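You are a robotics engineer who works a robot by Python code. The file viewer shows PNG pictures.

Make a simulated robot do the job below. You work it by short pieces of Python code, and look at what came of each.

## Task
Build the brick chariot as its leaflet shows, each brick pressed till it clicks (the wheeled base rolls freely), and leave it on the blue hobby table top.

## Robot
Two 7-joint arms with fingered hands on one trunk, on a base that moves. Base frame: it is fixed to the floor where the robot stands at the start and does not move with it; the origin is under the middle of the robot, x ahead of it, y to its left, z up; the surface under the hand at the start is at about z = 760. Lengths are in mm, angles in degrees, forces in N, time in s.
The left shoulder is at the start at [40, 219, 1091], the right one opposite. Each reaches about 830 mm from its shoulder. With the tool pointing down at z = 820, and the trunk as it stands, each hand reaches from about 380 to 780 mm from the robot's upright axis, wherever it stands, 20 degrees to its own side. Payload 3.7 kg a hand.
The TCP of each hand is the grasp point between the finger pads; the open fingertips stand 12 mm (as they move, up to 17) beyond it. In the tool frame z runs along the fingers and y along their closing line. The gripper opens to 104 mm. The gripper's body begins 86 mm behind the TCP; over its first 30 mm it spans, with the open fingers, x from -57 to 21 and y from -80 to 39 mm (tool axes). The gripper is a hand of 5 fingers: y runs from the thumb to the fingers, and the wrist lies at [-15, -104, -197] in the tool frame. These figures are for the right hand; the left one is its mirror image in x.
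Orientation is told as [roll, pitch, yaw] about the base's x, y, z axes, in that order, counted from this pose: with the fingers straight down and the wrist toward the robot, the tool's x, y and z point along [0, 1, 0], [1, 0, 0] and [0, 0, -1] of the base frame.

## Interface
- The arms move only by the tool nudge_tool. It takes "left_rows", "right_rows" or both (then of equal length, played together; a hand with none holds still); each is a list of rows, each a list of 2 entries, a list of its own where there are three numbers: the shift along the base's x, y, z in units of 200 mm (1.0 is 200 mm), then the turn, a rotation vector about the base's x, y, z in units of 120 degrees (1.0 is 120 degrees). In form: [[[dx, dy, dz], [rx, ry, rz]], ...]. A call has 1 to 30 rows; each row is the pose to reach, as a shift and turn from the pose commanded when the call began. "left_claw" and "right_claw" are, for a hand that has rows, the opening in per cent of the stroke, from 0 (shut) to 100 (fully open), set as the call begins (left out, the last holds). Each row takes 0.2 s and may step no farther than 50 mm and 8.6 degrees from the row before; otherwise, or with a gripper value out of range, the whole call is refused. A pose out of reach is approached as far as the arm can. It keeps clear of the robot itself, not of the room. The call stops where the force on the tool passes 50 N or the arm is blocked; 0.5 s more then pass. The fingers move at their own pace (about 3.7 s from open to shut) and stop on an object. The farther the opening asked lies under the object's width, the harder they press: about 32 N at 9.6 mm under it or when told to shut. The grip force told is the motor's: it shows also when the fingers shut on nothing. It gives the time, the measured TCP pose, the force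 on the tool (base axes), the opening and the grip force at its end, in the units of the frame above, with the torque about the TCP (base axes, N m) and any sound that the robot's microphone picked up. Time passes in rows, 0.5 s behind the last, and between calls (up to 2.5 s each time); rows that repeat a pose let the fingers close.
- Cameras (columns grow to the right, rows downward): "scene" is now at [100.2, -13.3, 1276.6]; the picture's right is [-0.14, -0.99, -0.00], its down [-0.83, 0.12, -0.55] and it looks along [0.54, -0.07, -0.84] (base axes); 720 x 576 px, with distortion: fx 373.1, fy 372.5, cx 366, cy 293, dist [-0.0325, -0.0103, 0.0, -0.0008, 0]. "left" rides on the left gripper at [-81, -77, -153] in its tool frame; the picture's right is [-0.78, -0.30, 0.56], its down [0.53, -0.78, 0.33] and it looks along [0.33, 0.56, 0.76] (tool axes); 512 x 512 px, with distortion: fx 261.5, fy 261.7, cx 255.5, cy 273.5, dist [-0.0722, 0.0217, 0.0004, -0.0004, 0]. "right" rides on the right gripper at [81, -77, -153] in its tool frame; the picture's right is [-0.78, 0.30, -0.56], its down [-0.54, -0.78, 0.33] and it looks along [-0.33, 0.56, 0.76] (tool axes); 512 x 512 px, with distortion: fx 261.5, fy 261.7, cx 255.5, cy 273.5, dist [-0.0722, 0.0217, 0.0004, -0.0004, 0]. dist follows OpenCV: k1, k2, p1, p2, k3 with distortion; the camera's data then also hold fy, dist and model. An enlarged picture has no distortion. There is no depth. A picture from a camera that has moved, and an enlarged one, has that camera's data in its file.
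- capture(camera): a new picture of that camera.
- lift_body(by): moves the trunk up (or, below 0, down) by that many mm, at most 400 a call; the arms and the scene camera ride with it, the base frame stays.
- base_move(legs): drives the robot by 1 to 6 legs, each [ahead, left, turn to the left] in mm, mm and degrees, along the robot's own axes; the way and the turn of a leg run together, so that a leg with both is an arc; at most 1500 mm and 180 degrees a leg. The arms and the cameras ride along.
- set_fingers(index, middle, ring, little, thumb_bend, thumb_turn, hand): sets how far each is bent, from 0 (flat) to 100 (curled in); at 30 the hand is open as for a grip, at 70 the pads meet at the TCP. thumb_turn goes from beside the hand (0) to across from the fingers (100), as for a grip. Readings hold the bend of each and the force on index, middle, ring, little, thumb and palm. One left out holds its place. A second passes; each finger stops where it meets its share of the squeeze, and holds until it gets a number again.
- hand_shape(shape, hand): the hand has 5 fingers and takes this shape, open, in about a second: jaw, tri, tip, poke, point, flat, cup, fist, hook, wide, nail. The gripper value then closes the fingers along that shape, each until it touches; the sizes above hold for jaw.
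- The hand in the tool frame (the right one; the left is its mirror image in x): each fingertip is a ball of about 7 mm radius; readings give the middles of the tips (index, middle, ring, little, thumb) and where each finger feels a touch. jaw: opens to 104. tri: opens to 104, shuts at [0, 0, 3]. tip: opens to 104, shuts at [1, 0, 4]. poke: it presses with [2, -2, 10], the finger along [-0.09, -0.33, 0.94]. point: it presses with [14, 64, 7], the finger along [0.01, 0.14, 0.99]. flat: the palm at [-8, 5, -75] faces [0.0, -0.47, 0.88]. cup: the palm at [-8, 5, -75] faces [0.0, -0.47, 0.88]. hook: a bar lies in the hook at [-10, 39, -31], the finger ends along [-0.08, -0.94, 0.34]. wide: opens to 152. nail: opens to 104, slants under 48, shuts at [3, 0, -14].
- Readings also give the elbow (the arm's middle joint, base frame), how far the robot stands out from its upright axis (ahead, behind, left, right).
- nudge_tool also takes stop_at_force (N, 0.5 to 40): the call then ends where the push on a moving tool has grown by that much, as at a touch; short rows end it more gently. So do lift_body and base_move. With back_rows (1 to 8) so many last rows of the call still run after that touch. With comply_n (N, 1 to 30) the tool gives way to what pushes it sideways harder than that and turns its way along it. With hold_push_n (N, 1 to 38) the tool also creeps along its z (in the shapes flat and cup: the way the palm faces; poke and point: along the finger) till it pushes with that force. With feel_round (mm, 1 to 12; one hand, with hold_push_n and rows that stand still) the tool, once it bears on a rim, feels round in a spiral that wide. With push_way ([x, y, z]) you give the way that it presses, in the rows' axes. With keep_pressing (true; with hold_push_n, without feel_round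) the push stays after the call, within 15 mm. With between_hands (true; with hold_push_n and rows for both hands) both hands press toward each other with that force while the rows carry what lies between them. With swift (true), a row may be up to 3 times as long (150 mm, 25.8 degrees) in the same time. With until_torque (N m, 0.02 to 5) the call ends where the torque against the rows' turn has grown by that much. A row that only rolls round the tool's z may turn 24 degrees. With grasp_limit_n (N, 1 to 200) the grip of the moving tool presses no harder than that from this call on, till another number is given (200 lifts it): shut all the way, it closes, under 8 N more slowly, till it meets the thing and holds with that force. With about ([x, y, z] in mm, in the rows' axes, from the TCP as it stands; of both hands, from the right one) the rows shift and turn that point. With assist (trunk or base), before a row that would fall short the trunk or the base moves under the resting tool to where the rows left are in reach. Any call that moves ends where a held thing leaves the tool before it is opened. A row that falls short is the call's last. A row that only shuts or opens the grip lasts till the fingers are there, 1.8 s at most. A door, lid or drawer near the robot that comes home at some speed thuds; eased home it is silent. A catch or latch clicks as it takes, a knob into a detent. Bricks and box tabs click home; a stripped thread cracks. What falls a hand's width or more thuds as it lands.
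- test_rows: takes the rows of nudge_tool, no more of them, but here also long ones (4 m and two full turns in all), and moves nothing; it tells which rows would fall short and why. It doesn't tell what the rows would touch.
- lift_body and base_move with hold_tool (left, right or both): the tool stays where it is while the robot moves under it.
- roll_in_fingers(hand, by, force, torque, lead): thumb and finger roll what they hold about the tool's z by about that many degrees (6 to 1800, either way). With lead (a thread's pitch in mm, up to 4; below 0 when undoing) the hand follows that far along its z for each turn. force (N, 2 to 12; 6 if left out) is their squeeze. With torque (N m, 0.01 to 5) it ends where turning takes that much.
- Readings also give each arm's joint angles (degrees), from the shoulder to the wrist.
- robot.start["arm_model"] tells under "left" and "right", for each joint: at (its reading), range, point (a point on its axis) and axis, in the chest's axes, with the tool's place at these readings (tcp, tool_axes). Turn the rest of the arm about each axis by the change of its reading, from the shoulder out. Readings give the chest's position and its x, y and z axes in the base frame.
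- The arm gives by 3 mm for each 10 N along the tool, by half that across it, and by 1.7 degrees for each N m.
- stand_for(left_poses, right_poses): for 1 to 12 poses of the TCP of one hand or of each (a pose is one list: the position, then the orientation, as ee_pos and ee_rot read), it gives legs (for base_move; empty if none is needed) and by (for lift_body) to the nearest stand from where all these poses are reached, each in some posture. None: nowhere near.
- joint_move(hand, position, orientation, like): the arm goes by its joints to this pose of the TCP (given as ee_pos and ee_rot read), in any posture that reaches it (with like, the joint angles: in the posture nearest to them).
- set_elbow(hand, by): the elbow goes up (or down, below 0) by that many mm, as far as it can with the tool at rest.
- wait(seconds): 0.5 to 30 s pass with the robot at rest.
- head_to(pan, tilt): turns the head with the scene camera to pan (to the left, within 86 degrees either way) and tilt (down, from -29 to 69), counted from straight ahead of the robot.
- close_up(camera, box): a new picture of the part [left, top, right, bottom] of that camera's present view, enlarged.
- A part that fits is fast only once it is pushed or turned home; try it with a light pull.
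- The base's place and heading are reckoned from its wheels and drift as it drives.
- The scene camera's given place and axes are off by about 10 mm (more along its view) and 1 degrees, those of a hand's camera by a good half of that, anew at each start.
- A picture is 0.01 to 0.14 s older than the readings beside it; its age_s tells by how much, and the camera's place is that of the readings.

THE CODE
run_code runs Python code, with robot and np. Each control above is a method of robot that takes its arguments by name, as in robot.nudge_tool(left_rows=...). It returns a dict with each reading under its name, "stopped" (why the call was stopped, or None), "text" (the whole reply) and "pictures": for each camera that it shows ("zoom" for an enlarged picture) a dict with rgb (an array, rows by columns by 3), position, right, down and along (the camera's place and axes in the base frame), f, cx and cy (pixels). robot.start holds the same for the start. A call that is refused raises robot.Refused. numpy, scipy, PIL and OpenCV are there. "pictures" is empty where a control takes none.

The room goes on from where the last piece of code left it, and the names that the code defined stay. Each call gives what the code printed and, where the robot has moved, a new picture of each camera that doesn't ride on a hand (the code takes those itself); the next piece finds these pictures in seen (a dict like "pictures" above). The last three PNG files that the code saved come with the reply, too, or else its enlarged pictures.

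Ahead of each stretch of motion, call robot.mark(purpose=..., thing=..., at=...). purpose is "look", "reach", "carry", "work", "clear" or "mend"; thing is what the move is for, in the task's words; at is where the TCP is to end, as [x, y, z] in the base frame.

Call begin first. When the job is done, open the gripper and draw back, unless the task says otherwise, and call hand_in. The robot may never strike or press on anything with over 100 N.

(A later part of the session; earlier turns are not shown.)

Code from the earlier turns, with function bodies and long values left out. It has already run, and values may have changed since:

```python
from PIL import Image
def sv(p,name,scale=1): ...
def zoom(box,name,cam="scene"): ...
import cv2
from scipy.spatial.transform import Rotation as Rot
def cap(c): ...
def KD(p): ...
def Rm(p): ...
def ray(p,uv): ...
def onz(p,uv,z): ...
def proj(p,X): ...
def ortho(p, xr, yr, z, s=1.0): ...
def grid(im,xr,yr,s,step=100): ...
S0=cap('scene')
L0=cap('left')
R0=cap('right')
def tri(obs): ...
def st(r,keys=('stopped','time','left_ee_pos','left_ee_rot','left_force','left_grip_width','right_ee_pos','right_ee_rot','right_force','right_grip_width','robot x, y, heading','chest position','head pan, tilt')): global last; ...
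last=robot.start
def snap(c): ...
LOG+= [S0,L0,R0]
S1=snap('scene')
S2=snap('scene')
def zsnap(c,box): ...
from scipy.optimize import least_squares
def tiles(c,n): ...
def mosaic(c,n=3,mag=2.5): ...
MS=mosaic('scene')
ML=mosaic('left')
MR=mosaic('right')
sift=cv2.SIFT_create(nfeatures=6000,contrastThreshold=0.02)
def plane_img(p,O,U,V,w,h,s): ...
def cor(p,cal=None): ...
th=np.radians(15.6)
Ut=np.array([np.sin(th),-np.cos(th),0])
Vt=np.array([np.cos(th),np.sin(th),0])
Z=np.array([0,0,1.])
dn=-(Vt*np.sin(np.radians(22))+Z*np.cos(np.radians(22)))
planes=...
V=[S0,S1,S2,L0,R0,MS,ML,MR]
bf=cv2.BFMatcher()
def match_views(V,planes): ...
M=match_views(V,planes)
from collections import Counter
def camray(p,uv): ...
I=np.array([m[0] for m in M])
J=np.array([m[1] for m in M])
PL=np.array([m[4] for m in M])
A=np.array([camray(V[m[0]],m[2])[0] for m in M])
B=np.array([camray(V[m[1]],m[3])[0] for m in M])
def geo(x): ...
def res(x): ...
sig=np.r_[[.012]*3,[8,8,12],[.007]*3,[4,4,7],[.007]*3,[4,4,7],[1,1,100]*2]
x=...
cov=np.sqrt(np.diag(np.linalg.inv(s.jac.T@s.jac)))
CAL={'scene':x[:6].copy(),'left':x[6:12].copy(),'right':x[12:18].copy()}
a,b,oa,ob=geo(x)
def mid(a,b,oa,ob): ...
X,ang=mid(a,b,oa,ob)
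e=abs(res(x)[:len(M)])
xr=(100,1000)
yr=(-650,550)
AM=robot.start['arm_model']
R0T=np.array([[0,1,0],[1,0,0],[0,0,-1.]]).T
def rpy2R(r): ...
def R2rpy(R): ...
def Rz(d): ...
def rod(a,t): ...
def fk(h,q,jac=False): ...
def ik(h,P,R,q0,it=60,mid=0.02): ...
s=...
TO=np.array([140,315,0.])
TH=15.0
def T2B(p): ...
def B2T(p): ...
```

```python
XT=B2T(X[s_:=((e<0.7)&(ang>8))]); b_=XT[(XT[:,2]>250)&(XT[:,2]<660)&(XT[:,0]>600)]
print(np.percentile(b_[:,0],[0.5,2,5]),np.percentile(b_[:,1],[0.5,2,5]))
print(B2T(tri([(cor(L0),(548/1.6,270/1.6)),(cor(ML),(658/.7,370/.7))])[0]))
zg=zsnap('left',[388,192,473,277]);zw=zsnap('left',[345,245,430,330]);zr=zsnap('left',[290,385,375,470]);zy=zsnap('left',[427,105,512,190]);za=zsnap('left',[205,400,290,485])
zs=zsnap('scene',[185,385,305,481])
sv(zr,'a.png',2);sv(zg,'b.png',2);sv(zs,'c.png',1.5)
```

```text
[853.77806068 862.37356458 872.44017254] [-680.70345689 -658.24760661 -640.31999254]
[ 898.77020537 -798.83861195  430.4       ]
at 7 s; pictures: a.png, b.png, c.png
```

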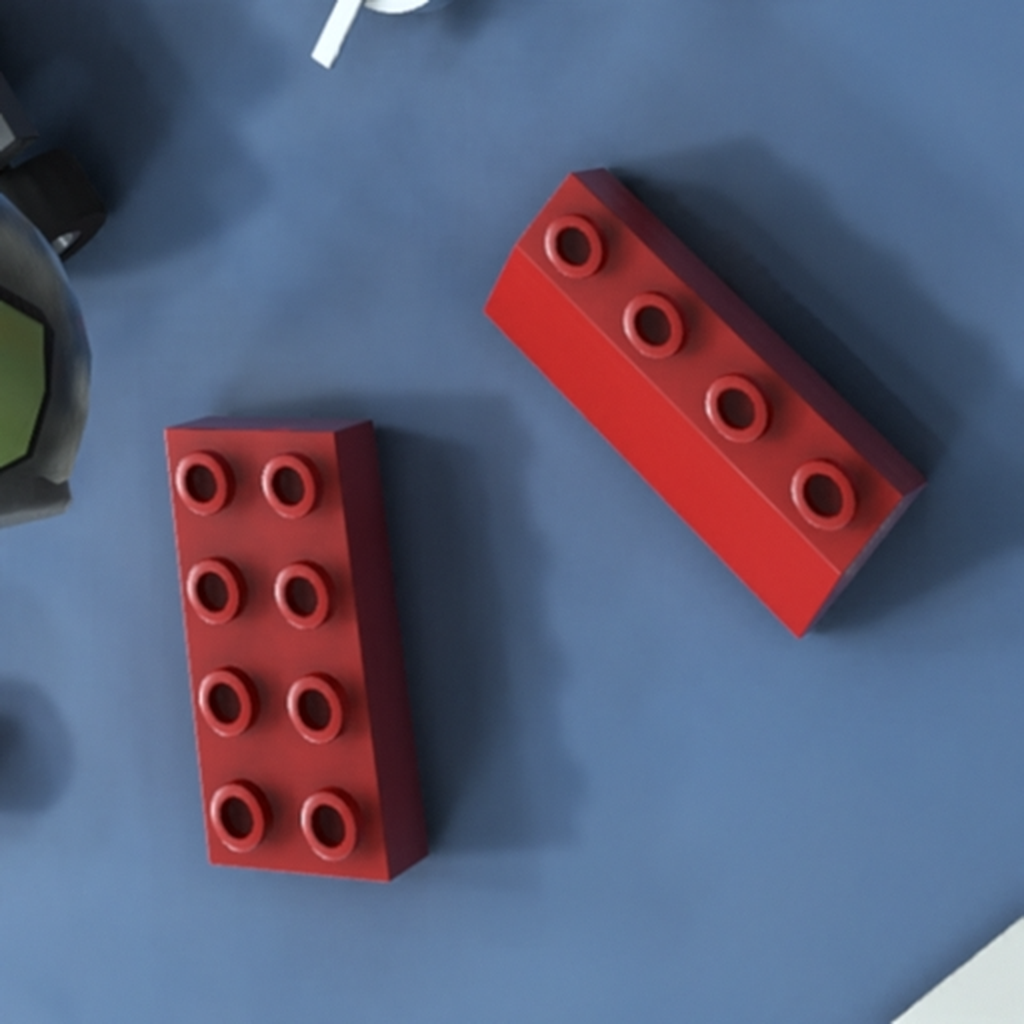

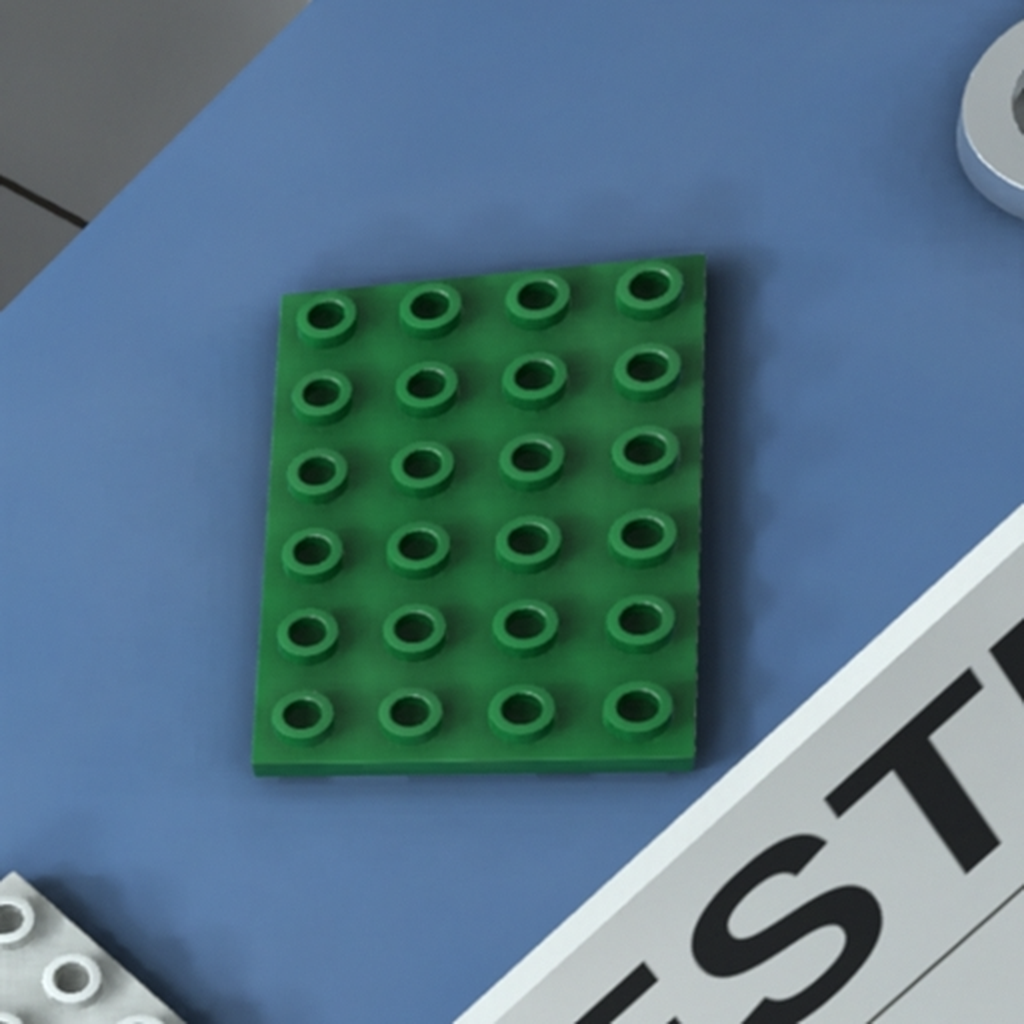

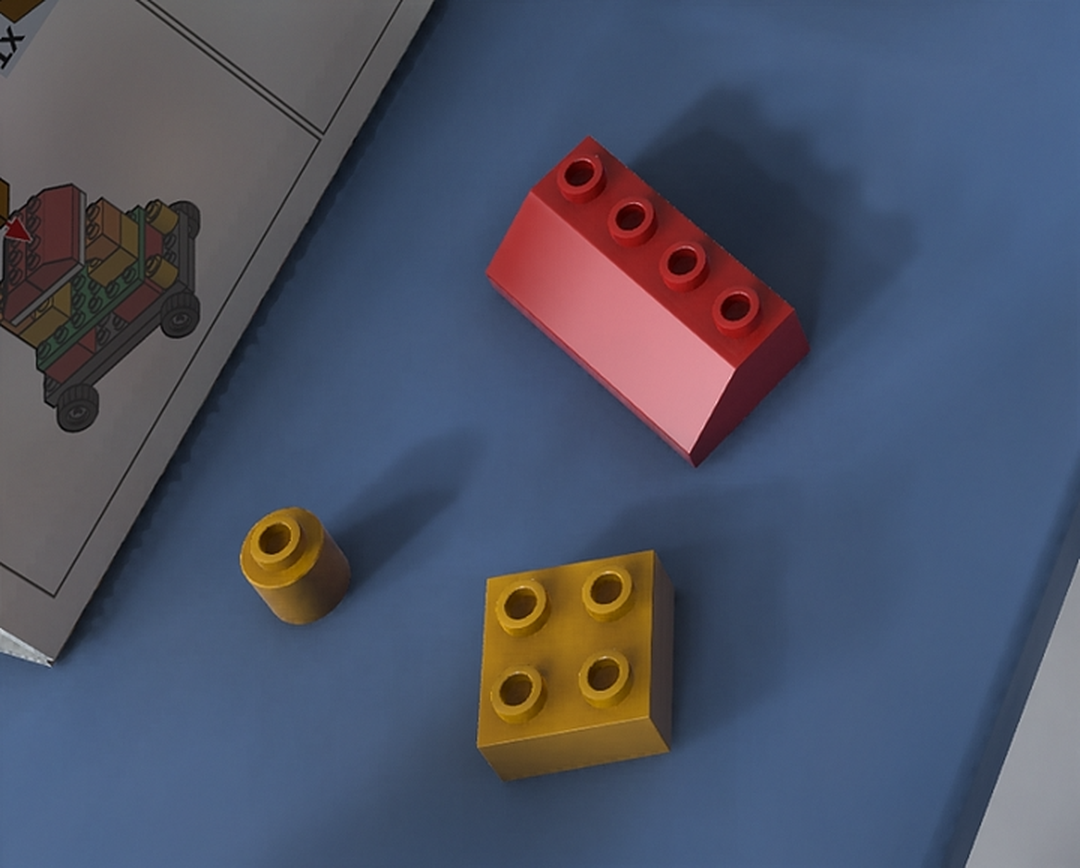

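```python
def px(l,s): return (np.array(l,float)+0.5)/s-0.5
def fitpts(p,uv,model,x0):
    f=lambda x:(proj(p,model(x))-uv).ravel()
    s=least_squares(f,x0); return s.x.round(2),np.abs(s.fun).max().round(2)
def place(P,x,y,z,yaw): return np.array(P,float)@Rz(yaw).T+[x,y,z]
# yellow
def m(x):
    w,h,sh,pt=x[3:]; c=[(1,1),(1,-1),(-1,-1),(-1,1)]
    P=[(a*w/2,b*w/2,h) for a,b in c]+[(-w/2,-w/2,0),(-w/2,w/2,0),(w/2,-w/2,0)]+[(a*pt/2,b*pt/2,h+sh) for a,b in [(1,1),(1,-1),(-1,1),(-1,-1)]]
    return place(P,x[0],x[1],760,x[2])
print(fitpts(cor(zs),px([(486,579),(654,550),(650,717),(477,747),(669,751),(503,780),(674,590),(521,603),(607,589),(517,688),(603,674)],1.5),m,[355,-181,-50,32,19,4,16]))
def m(x):
    w,l,h,sh,pt=x[3:]; c=[(1,1),(1,-1),(-1,-1),(-1,1)]
    P=[(a*l/2,b*w/2,h) for a,b in c]+[(-l/2,-w/2,0),(-l/2,w/2,0)]+[(a*pt*2.5,b*pt*1.5,h+sh) for a,b in c]
    return place(P,x[0],x[1],760,x[2])
print(fitpts(cor(zg),px([(282,296),(706,254),(695,757),(253,764),(693,771),(254,777),(326,315),(650,287),(637,706),(302,713)],2),m,[752,-222,-37,64,96,6,4,16]))
def m(x):
    w,l,h,sh,pt=x[3:]; c=[(1,1),(1,-1),(-1,-1),(-1,1)]
    P=[(a*l/2,b*w/2,h) for a,b in c]+[(l/2,w/2,0),(l/2,-w/2,0),(-l/2,-w/2,0)]+[(a*pt*1.5,b*pt*.5,h+sh) for a,b in c]
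    return place(P,x[0],x[1],760,x[2])
print(fitpts(cor(zr),px([(165,429),(333,432),(388,882),(209,864),(210,417),(372,420),(428,853),(201,482),(288,485),(328,825),(237,817)],2),m,[503,172,-15,32,64,19,4,16]))
def m(x):
    w,l,h,lip,tw=x[3:]
    P=[(l/2,-w/2+tw,h),(l/2,-w/2,h),(-l/2,-w/2,h),(-l/2,-w/2+tw,h),(l/2,w/2,lip),(-l/2,w/2,lip),(-l/2,w/2,0),(-l/2,-w/2,0)]
    return place(P,x[0],x[1],760,x[2])
print(fitpts(cor(zs),px([(531,191),(590,137),(794,307),(736,367),(487,272),(691,457),(696,466),(810,347)],1.5),m,[394,-242,-8,32,64,19,3,16]))
print(onz(cor(zs),px([(275,538)],1.5),783.5),onz(cor(zs),px([(240,550),(323,545)],1.5),779.2))
zh=zsnap('scene',[190,0,370,180]); sv(zh,'a.png',1.5)
zh2=zsnap('right',[200,200,440,440]); sv(zh2,'b.png',2)
```

```text
(array([ 354.59, -180.15,  -50.52,   31.18,   19.04,    4.31,   15.82]), np.float64(1.39))
(array([ 751.18, -221.11,  -36.4 ,   63.66,   95.62,    6.08,    4.3 ,
         16.03]), np.float64(0.74))
(array([503.32, 173.97, -18.9 ,  30.89,  63.14,  19.83,   3.82,  15.97]), np.float64(0.44))
(array([ 393.93, -242.78,   -7.73,   31.28,   63.02,   18.25,    5.44,
         15.71]), np.float64(1.46))
[[ 415.49779    -167.04624336  783.5       ]] [[ 422.03172782 -162.60077206  779.2       ]
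 [ 408.76363967 -171.24551234  779.2       ]]
at 7 s; pictures: a.png, b.png
```

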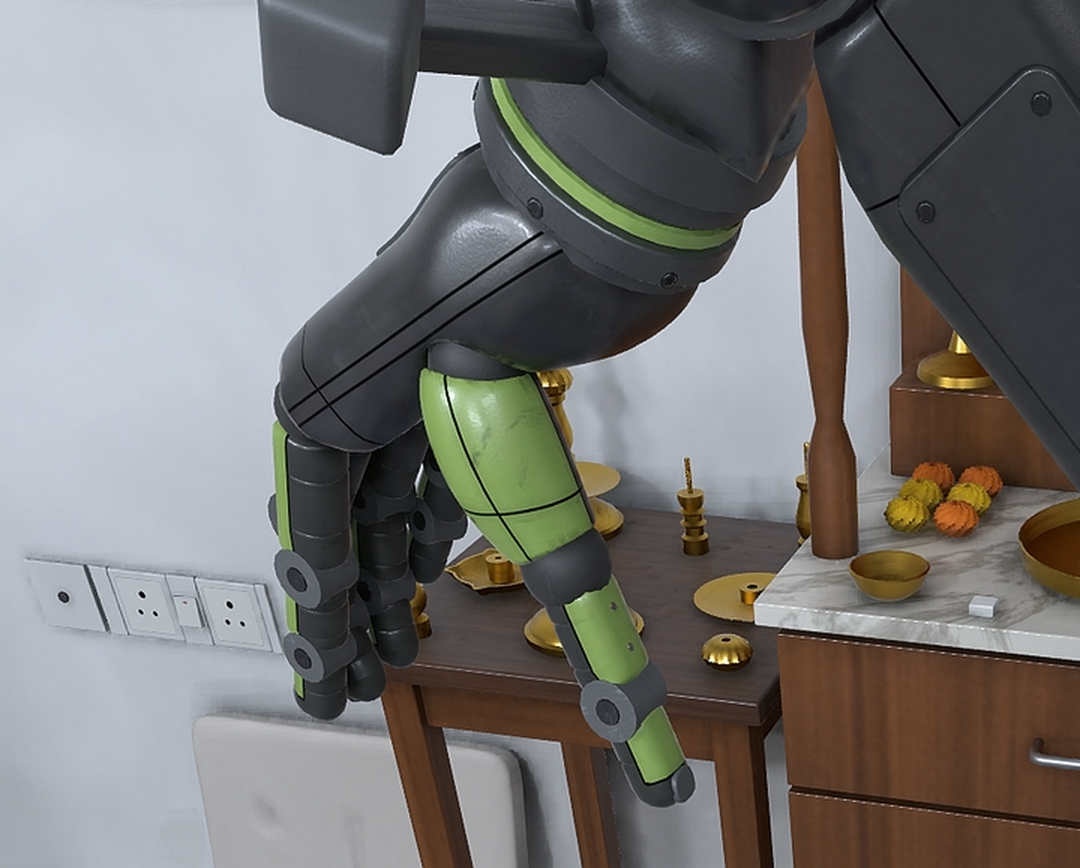

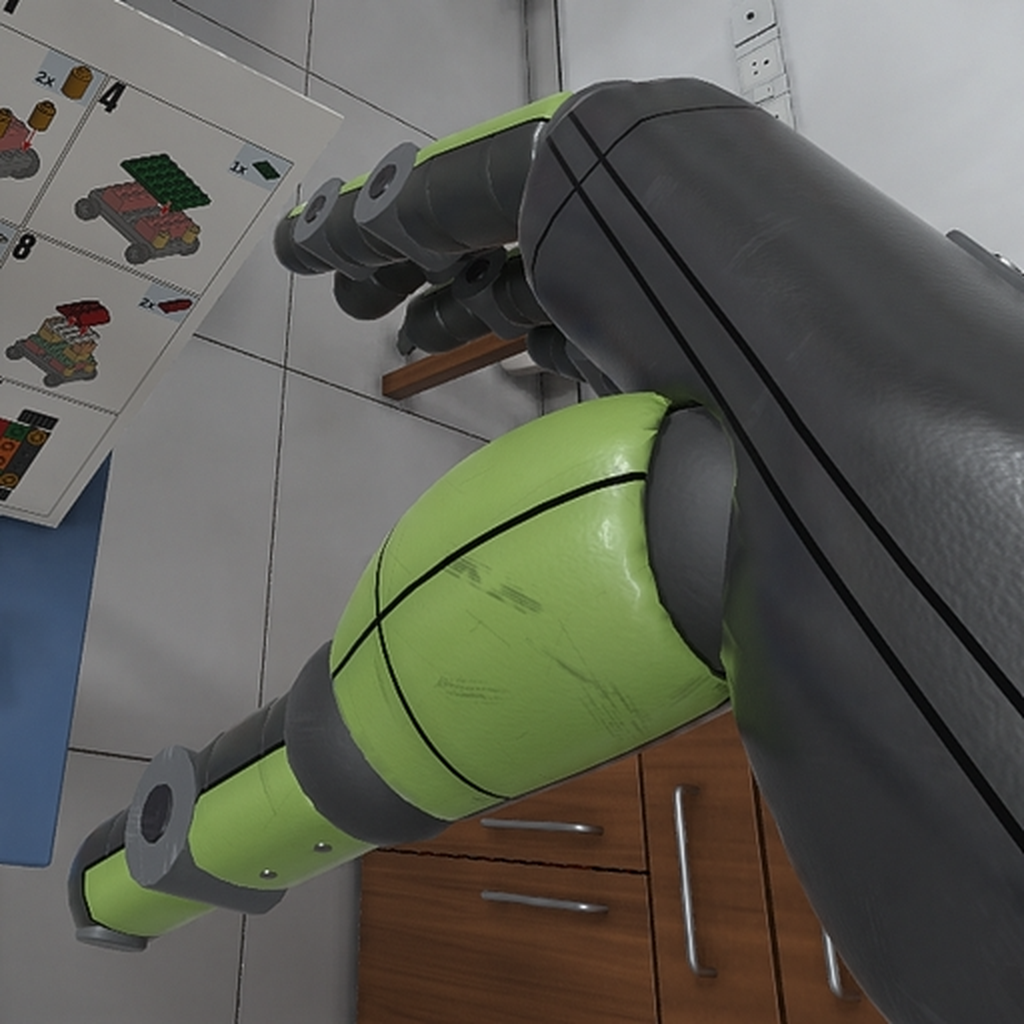

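```python
robot.mark(purpose="reach",thing="round brick",at=[415,-167,779])
r=robot.hand_shape(shape="tip",hand="right"); st(r,('right_ee_pos','right_bend','right_fingertips','right_grip_width'))
r=robot.head_to(pan=-25,tilt=58); st(r,('head pan, tilt',))
S4=snap('scene');R2=snap('right');sv(R2,'a.png',1.6)
zs1=zsnap('scene',[310,270,430,366]); sv(zs1,'b.png')
```

```text
right_ee_pos : [414.3, -420.1, 1200.7]
right_bend : [31.0, 90.0, 93.0, 93.0, 30.0, 97.0]
right_fingertips : [[-0.9, 58.2, 2.2], [-9.1, -3.2, -41.8], [-25.0, -7.2, -52.2], [-36.0, -9.0, -57.0], [0.1, -58.8, 1.6]]
right_grip_width : 97.7
head pan, tilt : [-25.0, 57.9]
at 10 s; pictures: scene, a.png, b.png
```

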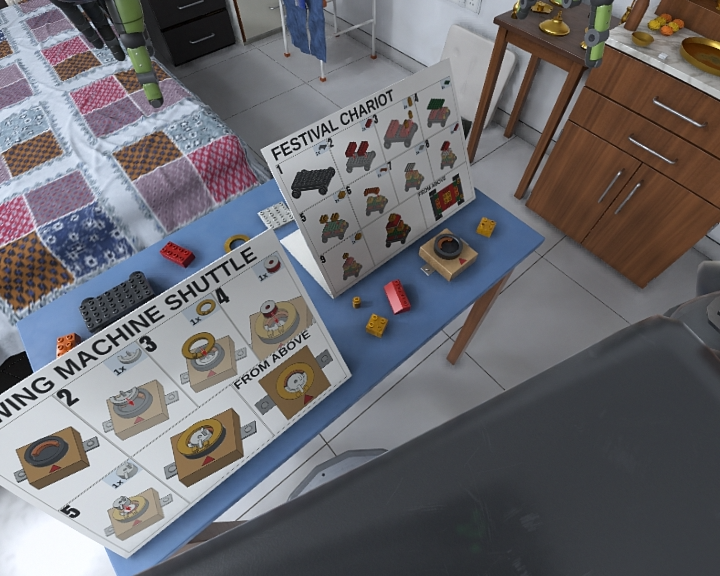

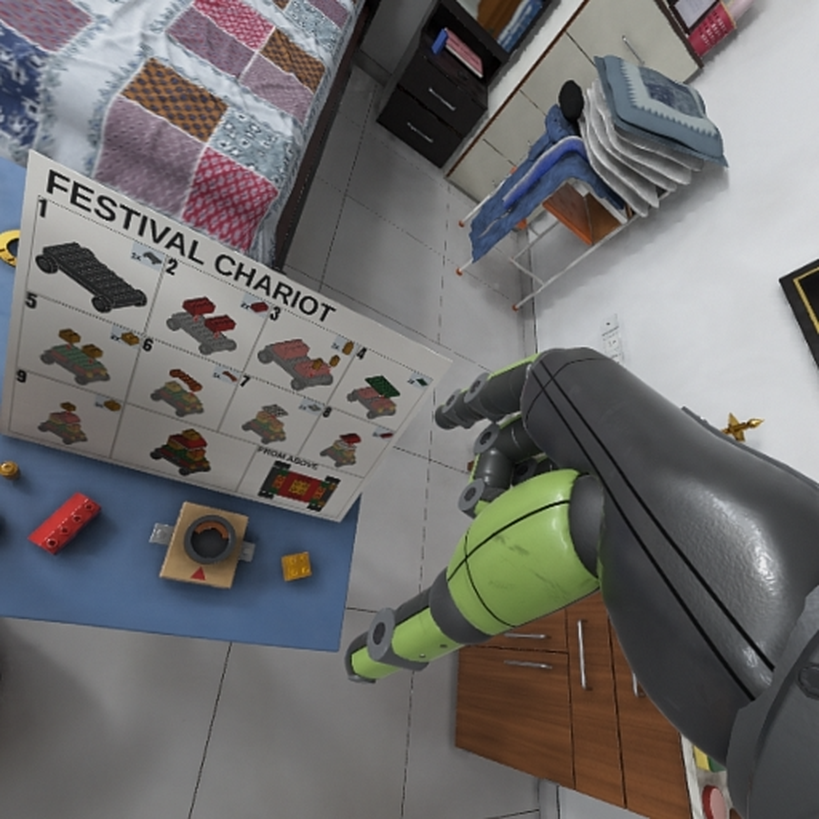

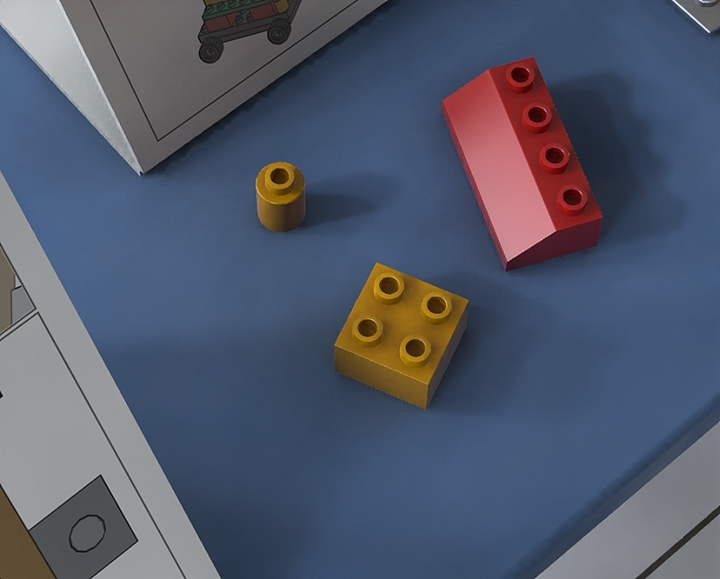

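```python
from scipy.spatial import ConvexHull
from scipy.ndimage import map_coordinates
from scipy.spatial.transform import Slerp
SH=4.4; SR=4.7; SI=3.0; GAP=0.3
def pose(R,t):
    T=np.eye(4);T[:3,:3]=R;T[:3,3]=t;return T
def P4(x,y,z,yaw): return pose(Rz(yaw),[x,y,z])
def ap(T,P): return np.asarray(P,float)@T[:3,:3].T+T[:3,3]
inv=np.linalg.inv
def desc(T): return np.r_[T[:3,3],Rot.from_matrix(T[:3,:3]).as_euler('xyz',degrees=True)].round(2).tolist()
def seg(a,b,step=1.5):
    a=np.array(a,float);b=np.array(b,float);L=np.linalg.norm(b-a);n=max(1,int(L/step)); t=(np.arange(n)+.5)/n
    t=(0.8+t*(L-1.6))/L
    return a+t[:,None]*(b-a),np.tile((b-a)/L,(n,1))
def circ(c,r,n=14):
    t=np.arange(n)*2*np.pi/n
    return np.array(c)+r*np.c_[np.cos(t),np.sin(t),0*t],np.c_[-np.sin(t),np.cos(t),0*t]
def prism(prof,l):  # profile in (y,z), along x
    E=[];n=len(prof)
    for i in range(n):
        a,b=prof[i],prof[(i+1)%n]
        E+=[seg((-l,*a),(l,*a)),seg((l,*a),(l,*b)),seg((-l,*a),(-l,*b))]
    return E,np.array([(s*l,*a) for a in prof for s in(-1,1)])
def hull(Vv): return np.unique(ConvexHull(Vv).equations.round(5),axis=0)
def mk(nx,ny,h,col,kind='box'):
    l=nx*8-GAP;w=ny*8-GAP; studs=[((i-(nx-1)/2)*16,(j-(ny-1)/2)*16) for i in range(nx) for j in range(ny)]
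    if kind=='slope':
        E,Vv=prism([(-w,0),(w,0),(w,4.8),(0,h),(-w,h)],l); studs=[s for s in studs if s[1]<0]
    elif kind=='round':
        E=[circ((0,0,h),l,36),circ((0,0,0),l,36)]; Vv=np.r_[circ((0,0,h),l,18)[0],circ((0,0,0),l,18)[0]]
    else: E,Vv=prism([(-w,0),(w,0),(w,h),(-w,h)],l)
    for s in studs: E+=[circ((*s,h+SH),SR),circ((*s,h+SH),SI,10)]
    P=np.concatenate([e[0] for e in E]);D=np.concatenate([e[1] for e in E])
    if kind=='arch':
        k=~((P[:,2]<0.1)&(abs(P[:,0])<33));P=P[k];D=D[k]
    if kind=='base':
        k=P[:,2]>h-4;P=P[k];D=D[k]
    return dict(P=P,D=D,H=hull(Vv),V=Vv,studs=np.array([(*s,h) for s in studs]),col=col,kind=kind,h=h,l=l,w=w)
MOD=dict(red=mk(4,2,19.2,'red'),yellow=mk(2,2,19.2,'yellow'),round=mk(1,1,19.2,'yellow','round'),green=mk(6,4,6.4,'green'),white=mk(4,4,6.4,'white'),
         arch=mk(6,2,19.2,'orange','arch'),slope=mk(4,2,19.2,'red','slope'),base=mk(8,4,10,'any','base'))
def colmask(rgb,col):
    h,s,v=cv2.split(cv2.cvtColor(cv2.GaussianBlur(rgb,(0,0),1),cv2.COLOR_RGB2HSV)); h=h.astype(int)
    return {'red':((h<7)|(h>160))&(s>80),'yellow':(h>=12)&(h<30)&(s>95),'green':(h>52)&(h<92)&(s>80),'orange':(h>=3)&(h<18)&(s>90),'white':(s<70)&(v>105),'any':h>=0}[col]
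def occl(P,o,parts):
    hid=np.zeros(len(P),bool)
    for m,T in parts:
        Ti=inv(T);p=ap(Ti,P);d=ap(Ti,o)-p;H=m['H']
        num=-(p@H[:,:3].T+H[:,3]+0.15);den=d@H[:,:3].T;den[abs(den)<1e-9]=1e-9;t=num/den
        lo=np.where(den<0,t,-1e9).max(1);hi=np.where(den>0,t,1e9).min(1)
        hid|=(np.maximum(lo,0)<np.minimum(hi,1))
        for dz in (0.3,2.2,4.1):
            t=(m['h']+dz-p[:,2])/d[:,2];q=p[:,:2]+t[:,None]*d[:,:2]
            hid|=(t>0)&((((q[:,None,:]-m['studs'][None,:,:2])**2).sum(2)).min(1)<(SR+0.4)**2)
    return hid
def tool(rd,h): return pose(rpy2R(rd[h+'_ee_rot']),rd[h+'_ee_pos'])
def handcaps(rd):
    C=[]
    for h in('left','right'):
        T=tool(rd,h);s=1 if h=='right' else -1;tips=np.array(rd[h+'_fingertips'])
        roots=[(10*s,28,-70),(-9*s,28,-72),(-28*s,26,-75),(-46*s,22,-80),(8*s,-28,-70)]
        for i in range(5):
            a=tips[i];b=np.array(roots[i],float);m=(a+b)/2+([0,9,4] if i<4 else [0,-5,2])
            if np.linalg.norm(a-b)<55: m=np.array([a[0],25,-32.])
            for u,v,r in((a,m,7.8),(m,b,10)):
                for t in np.linspace(0,1,9): C.append((*ap(T,u+t*(v-u)),r))
        for c in [(-17*s,5,-95,32),(-17*s,-25,-120,35)]: C.append((*ap(T,c[:3]),c[3]))
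    return np.array(C)
def samples(p,parts,T,others=(),hands=True):
    o=np.array(p['position']);allp=[(MOD[n],T@L) for n,L in parts];PP=[];DD=[];CC=[]
    for (n,L),(m,W) in zip(parts,allp):
        P,D=m['P'],m['D']
        if m['kind']=='round':
            c=ap(inv(W),o);a=np.arctan2(c[1],c[0]);b=np.arccos(min(1,m['l']/np.hypot(c[0],c[1])))
            for s in(-1,1):
                q=m['l']*np.array([np.cos(a+s*b),np.sin(a+s*b)]);e=seg((*q,0),(*q,m['h']),1.0);P=np.r_[P,e[0]];D=np.r_[D,e[1]]
        PP.append(ap(L,P));DD.append(D@L[:3,:3].T);CC+=[m['col']]*len(P)
    P=np.concatenate(PP);D=np.concatenate(DD);C=np.array(CC);W=ap(T,P)
    uv=proj(p,W);hh,ww=p['rgb'].shape[:2];k=(uv[:,0]>4)&(uv[:,0]<ww-5)&(uv[:,1]>4)&(uv[:,1]<hh-5)
    P,D,C,W=P[k],D[k],C[k],W[k]
    if len(P)==0: return P,D,C
    k=~occl(W,o,allp+[(MOD[n],L) for n,L in others])
    if hands:
        S=p.setdefault('_caps',None)
        if S is None: S=p['_caps']=handcaps(p['rd'])
        d=o-W;L=np.linalg.norm(d,axis=1);d/=L[:,None];v=S[None,:,:3]-W[:,None,:];t=(v*d[:,None,:]).sum(2)
        k&=~((((v**2).sum(2)-t**2)<S[None,:,3]**2)&(t>0)&(t<L[:,None])).any(1)
    return P[k],D[k],C[k]
def prep(p):
    if '_g' not in p:
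        f=cv2.GaussianBlur(np.sqrt(p['rgb'].astype(np.float32)+8)*16,(0,0),1.0)
        p['_g']=np.dstack([cv2.Sobel(f,cv2.CV_32F,1,0)/8,cv2.Sobel(f,cv2.CV_32F,0,1)/8]);p['_m']={}
    return p
def cm(p,col):
    if col not in p['_m']: p['_m'][col]=cv2.dilate(colmask(p['rgb'],col).astype(np.uint8),np.ones((7,7),np.uint8)).astype(np.float32)
    return p['_m'][col]
def edge_at(p,uv,n,C):
    u=uv[...,0].astype(np.float32);v=uv[...,1].astype(np.float32)
    gx=cv2.remap(p['_g'][...,:3],u,v,cv2.INTER_LINEAR);gy=cv2.remap(p['_g'][...,3:],u,v,cv2.INTER_LINEAR)
    a=np.linalg.norm(gx*n[:,None,0,None]+gy*n[:,None,1,None],axis=2);b=np.linalg.norm(-gx*n[:,None,1,None]+gy*n[:,None,0,None],axis=2)
    g=np.maximum(a-0.7*b,0)
    for c in set(C): g[C==c]*=cv2.remap(cm(p,c),u[C==c],v[C==c],cv2.INTER_LINEAR)
    return g
def uvn(p,T,P,D):
    uv=proj(p,ap(T,P));t=proj(p,ap(T,P+0.1*D))-uv;t/=np.linalg.norm(t,axis=1)[:,None]+1e-9
    return uv,np.c_[-t[:,1],t[:,0]]
def upd(T,x,c=None):
    c=T[:3,3] if c is None else c;R=Rot.from_rotvec(np.radians(x[3:])).as_matrix()
    return pose(R@T[:3,:3],R@(T[:3,3]-c)+c+x[:3])
def coarse(p,parts,T,rng=10,yr=6,others=(),step=0.7,hands=True):
    prep(p);best=(-1,T);g=np.arange(-rng,rng+.01,step);G=np.array(np.meshgrid(g,g)).reshape(2,-1).T
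    for yaw in np.arange(-yr,yr+.01,1.5):
        T1=upd(T,np.array([0,0,0,0,0,yaw]));P,D,C=samples(p,parts,T1,others,hands)
        if len(P)<10: continue
        k=np.random.RandomState(0).permutation(len(P))[:350];P,D,C=P[k],D[k],C[k]
        uv,n=uvn(p,T1,P,D);W=ap(T1,P);jx=proj(p,W+[1,0,0])-uv;jy=proj(p,W+[0,1,0])-uv
        U=uv[:,None]+jx[:,None]*G[None,:,:1]+jy[:,None]*G[None,:,1:]
        s=np.sqrt(np.minimum(edge_at(p,U,n,C),12)).mean(0);i=s.argmax()
        if s[i]>best[0]: best=(s[i],upd(T1,np.r_[G[i],0,0,0,0]))
    return best[1]
def fit(views,parts,T,sig=(20,20,1e-3,1e-3,1e-3,20),others=(),wins=(1.5,1.0,0.7,0.5,0.5),hands=True,quiet=False,T0=None):
    sig=np.array(sig,float);T0=T.copy() if T0 is None else T0
    for win in wins:
        obs=[]
        for p in views:
            prep(p);P,D,C=samples(p,parts,T,others,hands)
            if len(P)<5: continue
            sc=p['f']/((T[:3,3]-p['position'])@p['along']);w=max(2.5,win*sc);o=np.arange(-w,w+.01,0.5)
            uv,n=uvn(p,T,P,D);g=edge_at(p,uv[:,None]+n[:,None]*o[None,:,None],n,C)
            pk=np.zeros_like(g);pk[:,1:-1]=np.where((g[:,1:-1]>=g[:,:-2])&(g[:,1:-1]>g[:,2:]),g[:,1:-1],0)
            i=(pk*np.exp(-0.7*(o/w)**2)).argmax(1);r=np.arange(len(P));k=pk[r,i]>1.5;i=np.clip(i,1,len(o)-2)
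            a,b,c=g[r,i-1],g[r,i],g[r,i+1];off=o[i]+0.25*(a-c)/(a-2*b+c-1e-6)
            obs.append((p,P[k],n[k],(uv+n*off[:,None])[k],np.sqrt(np.minimum(b[k],10)/10),len(P)))
        def f(x):
            T1=upd(T,x);return np.concatenate([((proj(p,ap(T1,P))-q)*n).sum(1)*w for p,P,n,q,w,_ in obs])
        x=np.zeros(6);d0=np.r_[T[:3,3]-T0[:3,3],np.degrees(Rot.from_matrix(T[:3,:3]@T0[:3,:3].T).as_rotvec())]
        for it in range(5):
            r=f(x);Jm=np.array([(f(x+0.01*np.eye(6)[j])-r)/0.01 for j in range(6)]).T;s=max(0.5,1.5*np.median(abs(r)));w=1/(1+(r/s)**2)/(2.5*s)**2
            Hs=Jm.T@(Jm*w[:,None])+np.diag(1/sig**2);x=x-np.linalg.solve(Hs,Jm.T@(w*r)+(x+d0)/sig**2)
        r=f(x);T=upd(T,x)
    if not quiet: print(parts[-1][0],desc(T),'inl %d/%d med %.2f'%((abs(r)<1.2).sum(),sum(o[5] for o in obs),np.median(abs(r))),'sd',np.sqrt(np.diag(inv(Hs))).round(2).tolist())
    return T
I4=np.eye(4)
def one(n): return [(n,I4)]
def world(parts,T): return [(n,T@L) for n,L in parts]
def draw(p,items,name,s=1.6):
    im=cv2.resize(p['rgb'],None,fx=s,fy=s,interpolation=cv2.INTER_CUBIC)
    for i,(parts,T) in enumerate(items):
        oth=sum([world(*it) for j,it in enumerate(items) if j!=i],[])
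        P,D,C=samples(p,parts,T,oth)
        for u in (proj(p,ap(T,P))+.5)*s-.5: cv2.circle(im,(int(u[0]*16),int(u[1]*16)),14,[(0,255,255),(255,0,255),(255,255,255)][i%3],-1,cv2.LINE_AA,4)
    Image.fromarray(im).save(name)
def look(c,X,half=None,mm=None):
    # enlarged picture of camera c round the point X
    W,H=(720,576) if c=='scene' else (512,512)
    p=cor(snap(c));LOG.pop();u=proj(p,X)[0]
    if half is None: half=max(mm*p['f']/((np.array(X)-p['position'])@p['along']),H/12)
    half=min(half,H/2-1);hw=half*W/H;u=np.clip(u,[hw,half],[W-hw,H-half])
    raw=zsnap(c,[u[0]-hw,u[1]-half,u[0]+hw,u[1]+half]);q=cor(raw);q['raw']=raw;return q
ZF=(20,20,10,1e-3,1e-3,20)
vr=look('right',[400,-200,770],mm=60);vs=cor(zs1);vs0=cor(zs)
Ty=fit([vs,vs0],one('yellow'),coarse(vs,one('yellow'),P4(355,-180,760,-50)),ZF)
Ts=fit([vs,vs0,vr],one('slope'),P4(394,-242.5,760,-7.7),ZF)
for v in (vs,vs0,vr): Tr=fit([v],one('round'),coarse(v,one('round'),P4(415,-167,760,0),yr=0))
Tr=fit([vs,vs0,vr],one('round'),Tr,ZF)
Tg=fit([cor(zg)],one('green'),P4(751.2,-221.1,760,-36.4),ZF)
draw(vs,[(one('yellow'),Ty),(one('slope'),Ts),(one('round'),Tr)],'a.png',1.8);draw(cor(zg),[(one('green'),Tg)],'b.png',2)
```

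```text
yellow [352.08, -179.33, 765.04, -0.0, -0.0, -50.2] inl 287/504 med 0.93 sd [0.63, 0.27, 1.44, 0.0, 0.0, 0.37]
slope [393.49, -242.26, 761.09, 0.0, -0.0, -7.88] inl 588/1059 med 0.98 sd [0.09, 0.06, 0.22, 0.0, 0.0, 0.15]
round [414.63, -167.35, 760.0, -0.0, -0.0, 2.88] inl 94/119 med 0.25 sd [0.09, 0.07, 0.0, 0.0, 0.0, 5.46]
round [415.49, -166.84, 760.0, 0.0, -0.0, -0.1] inl 88/118 med 0.29 sd [0.08, 0.05, 0.0, 0.0, 0.0, 19.76]
round [415.75, -166.9, 760.0, 0.0, -0.0, -4.28] inl 66/109 med 0.31 sd [0.06, 0.07, 0.0, 0.0, 0.0, 3.91]
round [415.73, -166.88, 759.65, 0.0, -0.0, -7.05] inl 190/346 med 0.45 sd [0.08, 0.05, 0.19, 0.0, 0.0, 4.84]
green [749.96, -220.33, 762.6, -0.0, -0.0, -36.38] inl 836/904 med 0.39 sd [0.16, 0.11, 0.39, 0.0, 0.0, 0.05]
at 12 s; pictures: a.png, b.png
```

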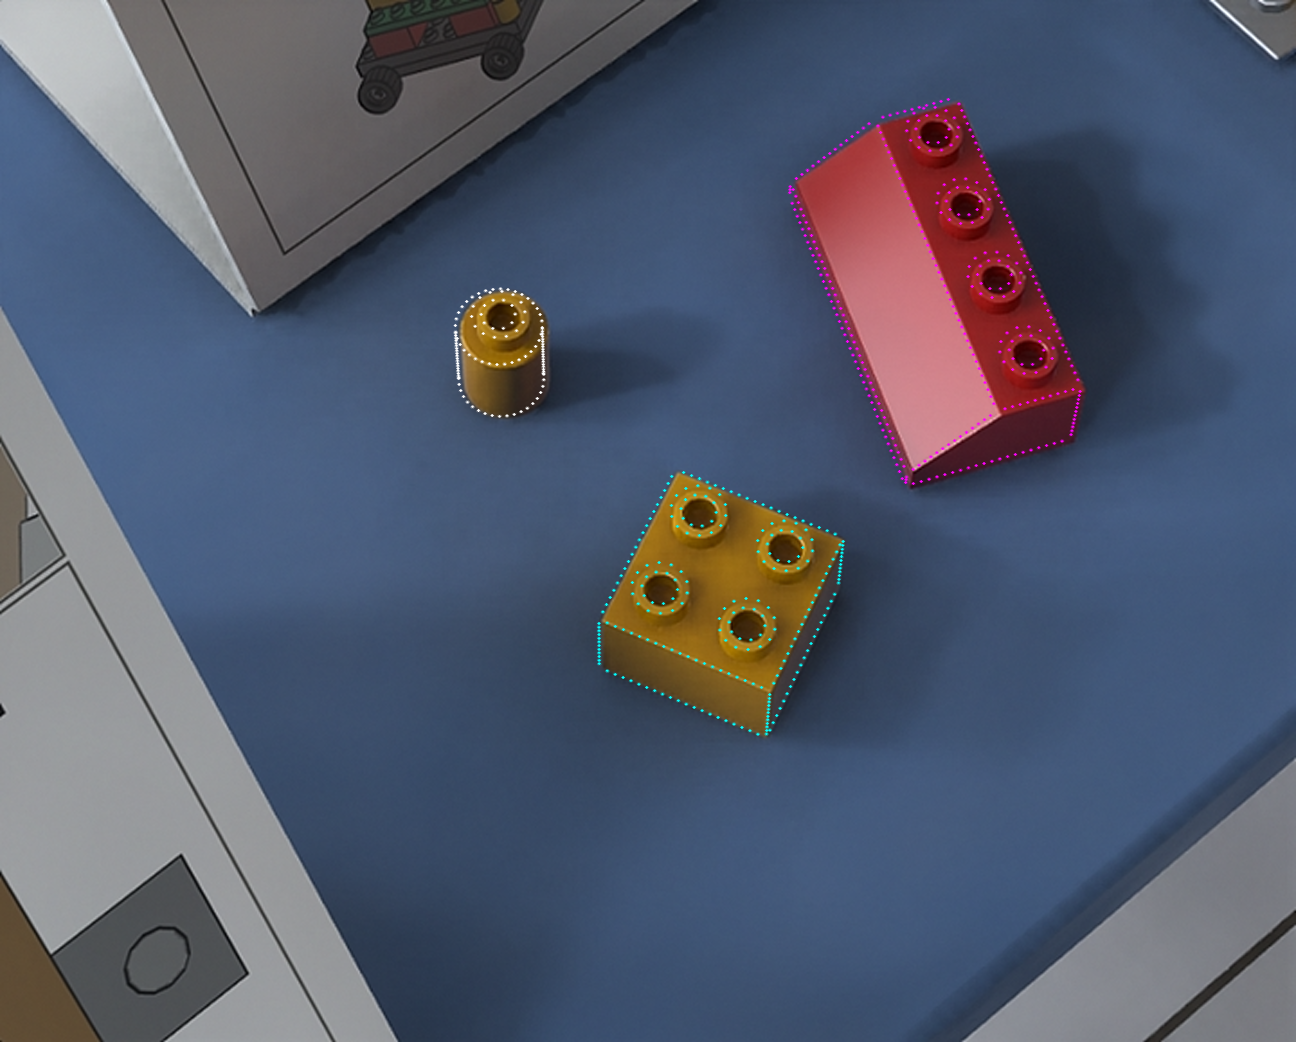

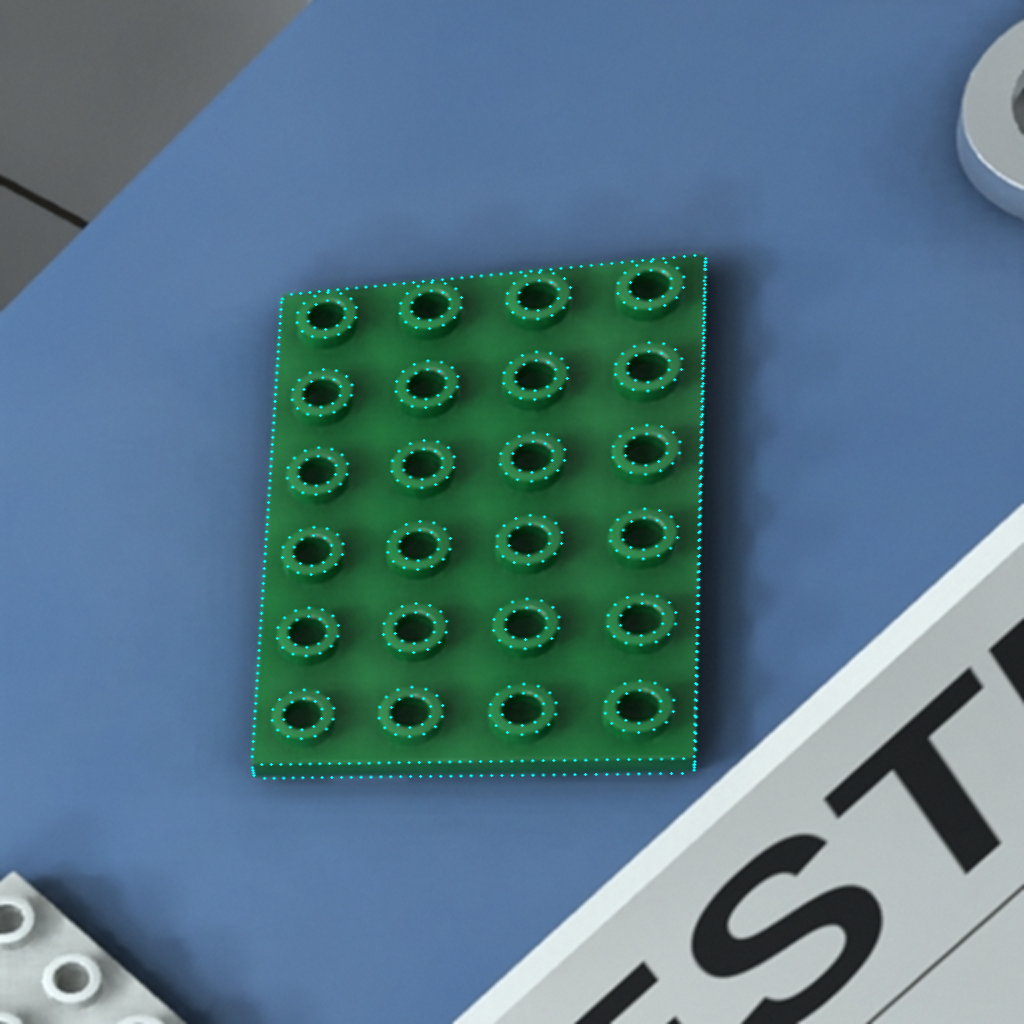

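```python
def TP(pos,rpy): return pose(rpy2R(rpy),pos)
def cur(h): return tool(last,h)
def path(T0,wps,vmax=42,wmax=7.8,n=None):
    Ts=[T0]+list(wps);P=np.array([T[:3,3] for T in Ts]);Rs=Rot.from_matrix([T[:3,:3] for T in Ts])
    d=[max(np.linalg.norm(P[i+1]-P[i])/vmax,np.degrees((Rs[i+1]*Rs[i].inv()).magnitude())/wmax,1e-3) for i in range(len(wps))]
    s=np.r_[0,np.cumsum(d)];L=s[-1]
    N=max(int(np.ceil(L+1.6)),2) if n is None else n
    v=np.minimum(1,np.minimum((np.arange(N)+1)/2.0,(N-np.arange(N))/3.0));u=np.cumsum(v)/v.sum()*L;u=np.minimum(u,L)
    pos=np.array([np.interp(u,s,P[:,k]) for k in range(3)]).T
    if len(wps)>1 and N>3:
        q=np.r_[P[:1],pos];pos[:-1]=0.25*q[:-2]+0.5*q[1:-1]+0.25*q[2:]
    return [pose(r,p) for r,p in zip(Slerp(s,Rs)(u).as_matrix(),pos)]
def torows(T0,Ts): return [[((T[:3,3]-T0[:3,3])/200).tolist(),(np.degrees(Rot.from_matrix(T[:3,:3]@T0[:3,:3].T).as_rotvec())/120).tolist()] for T in Ts]
KNOWN=set(robot.start.keys())
def rep(r,hs=('left','right'),full=False):
    global last
    last=r
    print('t',r['time'],'stopped',r['stopped'],{k:v for k,v in r.items() if k not in KNOWN})
    for l in r['text'].split('\n'):
        if l.split(':')[0] not in r: print('  !',l)
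    for h in hs:
        print(' ',h,r[h+'_ee_pos'],r[h+'_ee_rot'],'F',r[h+'_force'],'M',r[h+'_moment'],'w',r[h+'_grip_width'],'gf',r[h+'_gripper_force'],'elb',r[h+'_elbow'])
        if full: print('    tips',r[h+'_fingertips'],'ff',r[h+'_finger forces'],'q',r[h+'_joint angles'])
    return r
def go(left=None,right=None,vmax=42,wmax=7.8,test=False,hold=0,full=False,n=None,**kw):
    W={h:(w if isinstance(w,list) else [w]) for h,w in(('left',left),('right',right)) if w is not None}
    N=n or max(len(path(cur(h),w,vmax,wmax)) for h,w in W.items())
    Ps={h:path(cur(h),w,vmax,wmax,N) for h,w in W.items()};Ps={h:p+[p[-1]]*hold for h,p in Ps.items()};T0={h:cur(h) for h in W}
    if test:
        k=int(np.ceil((N+hold)/30));r=robot.test_rows(**{h+'_rows':torows(T0[h],Ps[h][::-1][::k][::-1]) for h in W});print(N,r['text']);return r
    for i in range(0,N+hold,30):
        r=robot.nudge_tool(**{h+'_rows':torows(T0[h],Ps[h][i:i+30]) for h in W},**kw);rep(r,W,full)
        if r['stopped']: break
        T0={h:Ps[h][i:i+30][-1] for h in W}
    return r
def shift(h,d,yaw=0):
    T=cur(h);return pose(Rz(yaw)@T[:3,:3],T[:3,3]+d)
wp=[TP([385,-215,930],[0,0,25]),TP([412,-168,825],[0,0,25])]
go(right=wp,test=True);print(ik('right',np.array([411,-165,-447]),rpy2R([0,0,25]),last['right_joint angles']))
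```

```text
13 every row is in reach
right fingertips at the last pose, as now bent (base frame): [[463.0, -143.0, 824.0], [411.0, -177.0, 873.0], [415.0, -193.0, 881.0], [419.0, -203.0, 888.0], [356.0, -193.0, 824.0]]
(array([  6.41867782,  35.76911273, -32.22689673, 110.88315146,
        24.66528652, -58.99464819,  15.10081829]), np.float64(0.0037276020949505067), array([[  38.        , -148.6       ,    0.9       ],
       [  38.04839125, -217.10003701,    1.0805217 ],
       [  46.74336896, -272.83924584,  -75.51966082],
       [  84.74112671, -394.25002794, -258.60609504],
       [ 166.33555452, -344.78644261, -267.07681389],
       [ 322.66318448, -222.77760008, -249.80676884],
       [ 352.67044951, -208.79982882, -293.68017714]]))
at 14 s; pictures: scene
```

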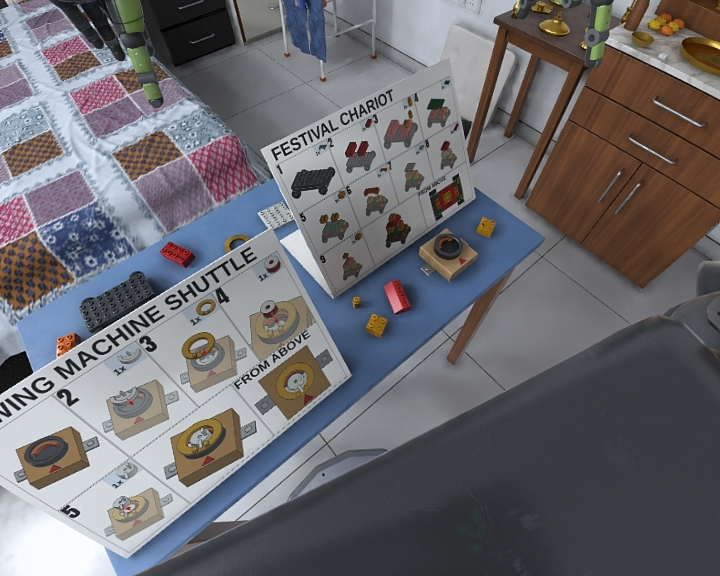

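```python
robot.mark(purpose="reach",thing="round brick",at=[415.7,-167,781])
r=go(right=wp,right_claw=35,full=True)
vr=look('right',[415,-167,775],mm=30);vs=look('scene',[415,-167,800],mm=60)
Tr1=fit([vr],one('round'),coarse(vr,one('round'),Tr,rng=5,yr=0))
draw(vr,[(one('round'),Tr1)],'a.png');sv(vs,'b.png');R3=snap('right');sv(R3,'c.png',1.4)
print(last['chest position'],vr['raw']['position'],ap(cur('right'),[81,-77,-153]))
```

```text
t 17.3 stopped None {"right joints allow a turn about the tool's z of": [100.0, -210.0]}
  right [411.5, -167.7, 824.4] [0.0, 0.2, 25.1] F [-0.2, 0.9, -0.5] M [0.01, 0.03, 0.01] w 36.4 gf 0.0 elb [100.5, -414.0, 987.3]
    tips [[0.0, 25.0, 4.2], [-9.5, -4.4, -47.1], [-24.5, -6.6, -54.5], [-36.1, -8.2, -61.3], [0.2, -26.0, 3.1]] ff [0.0, 0.1, 0.0, 0.1, 0.0, 0.1] q [10.2, 39.7, -33.4, 118.0, 27.3, -65.4, 19.6]
round [412.12, -166.57, 759.65, -0.0, -0.0, -8.45] inl 78/116 med 0.23 sd [0.04, 0.03, 0.0, 0.0, 0.0, 5.52]
[2.5, -1.2, 1231.5] [ 306.6 -125.1  978.3] [ 307.89511087 -126.78553179  977.66784803]
at 17 s; pictures: scene, a.png, b.png, c.png
```

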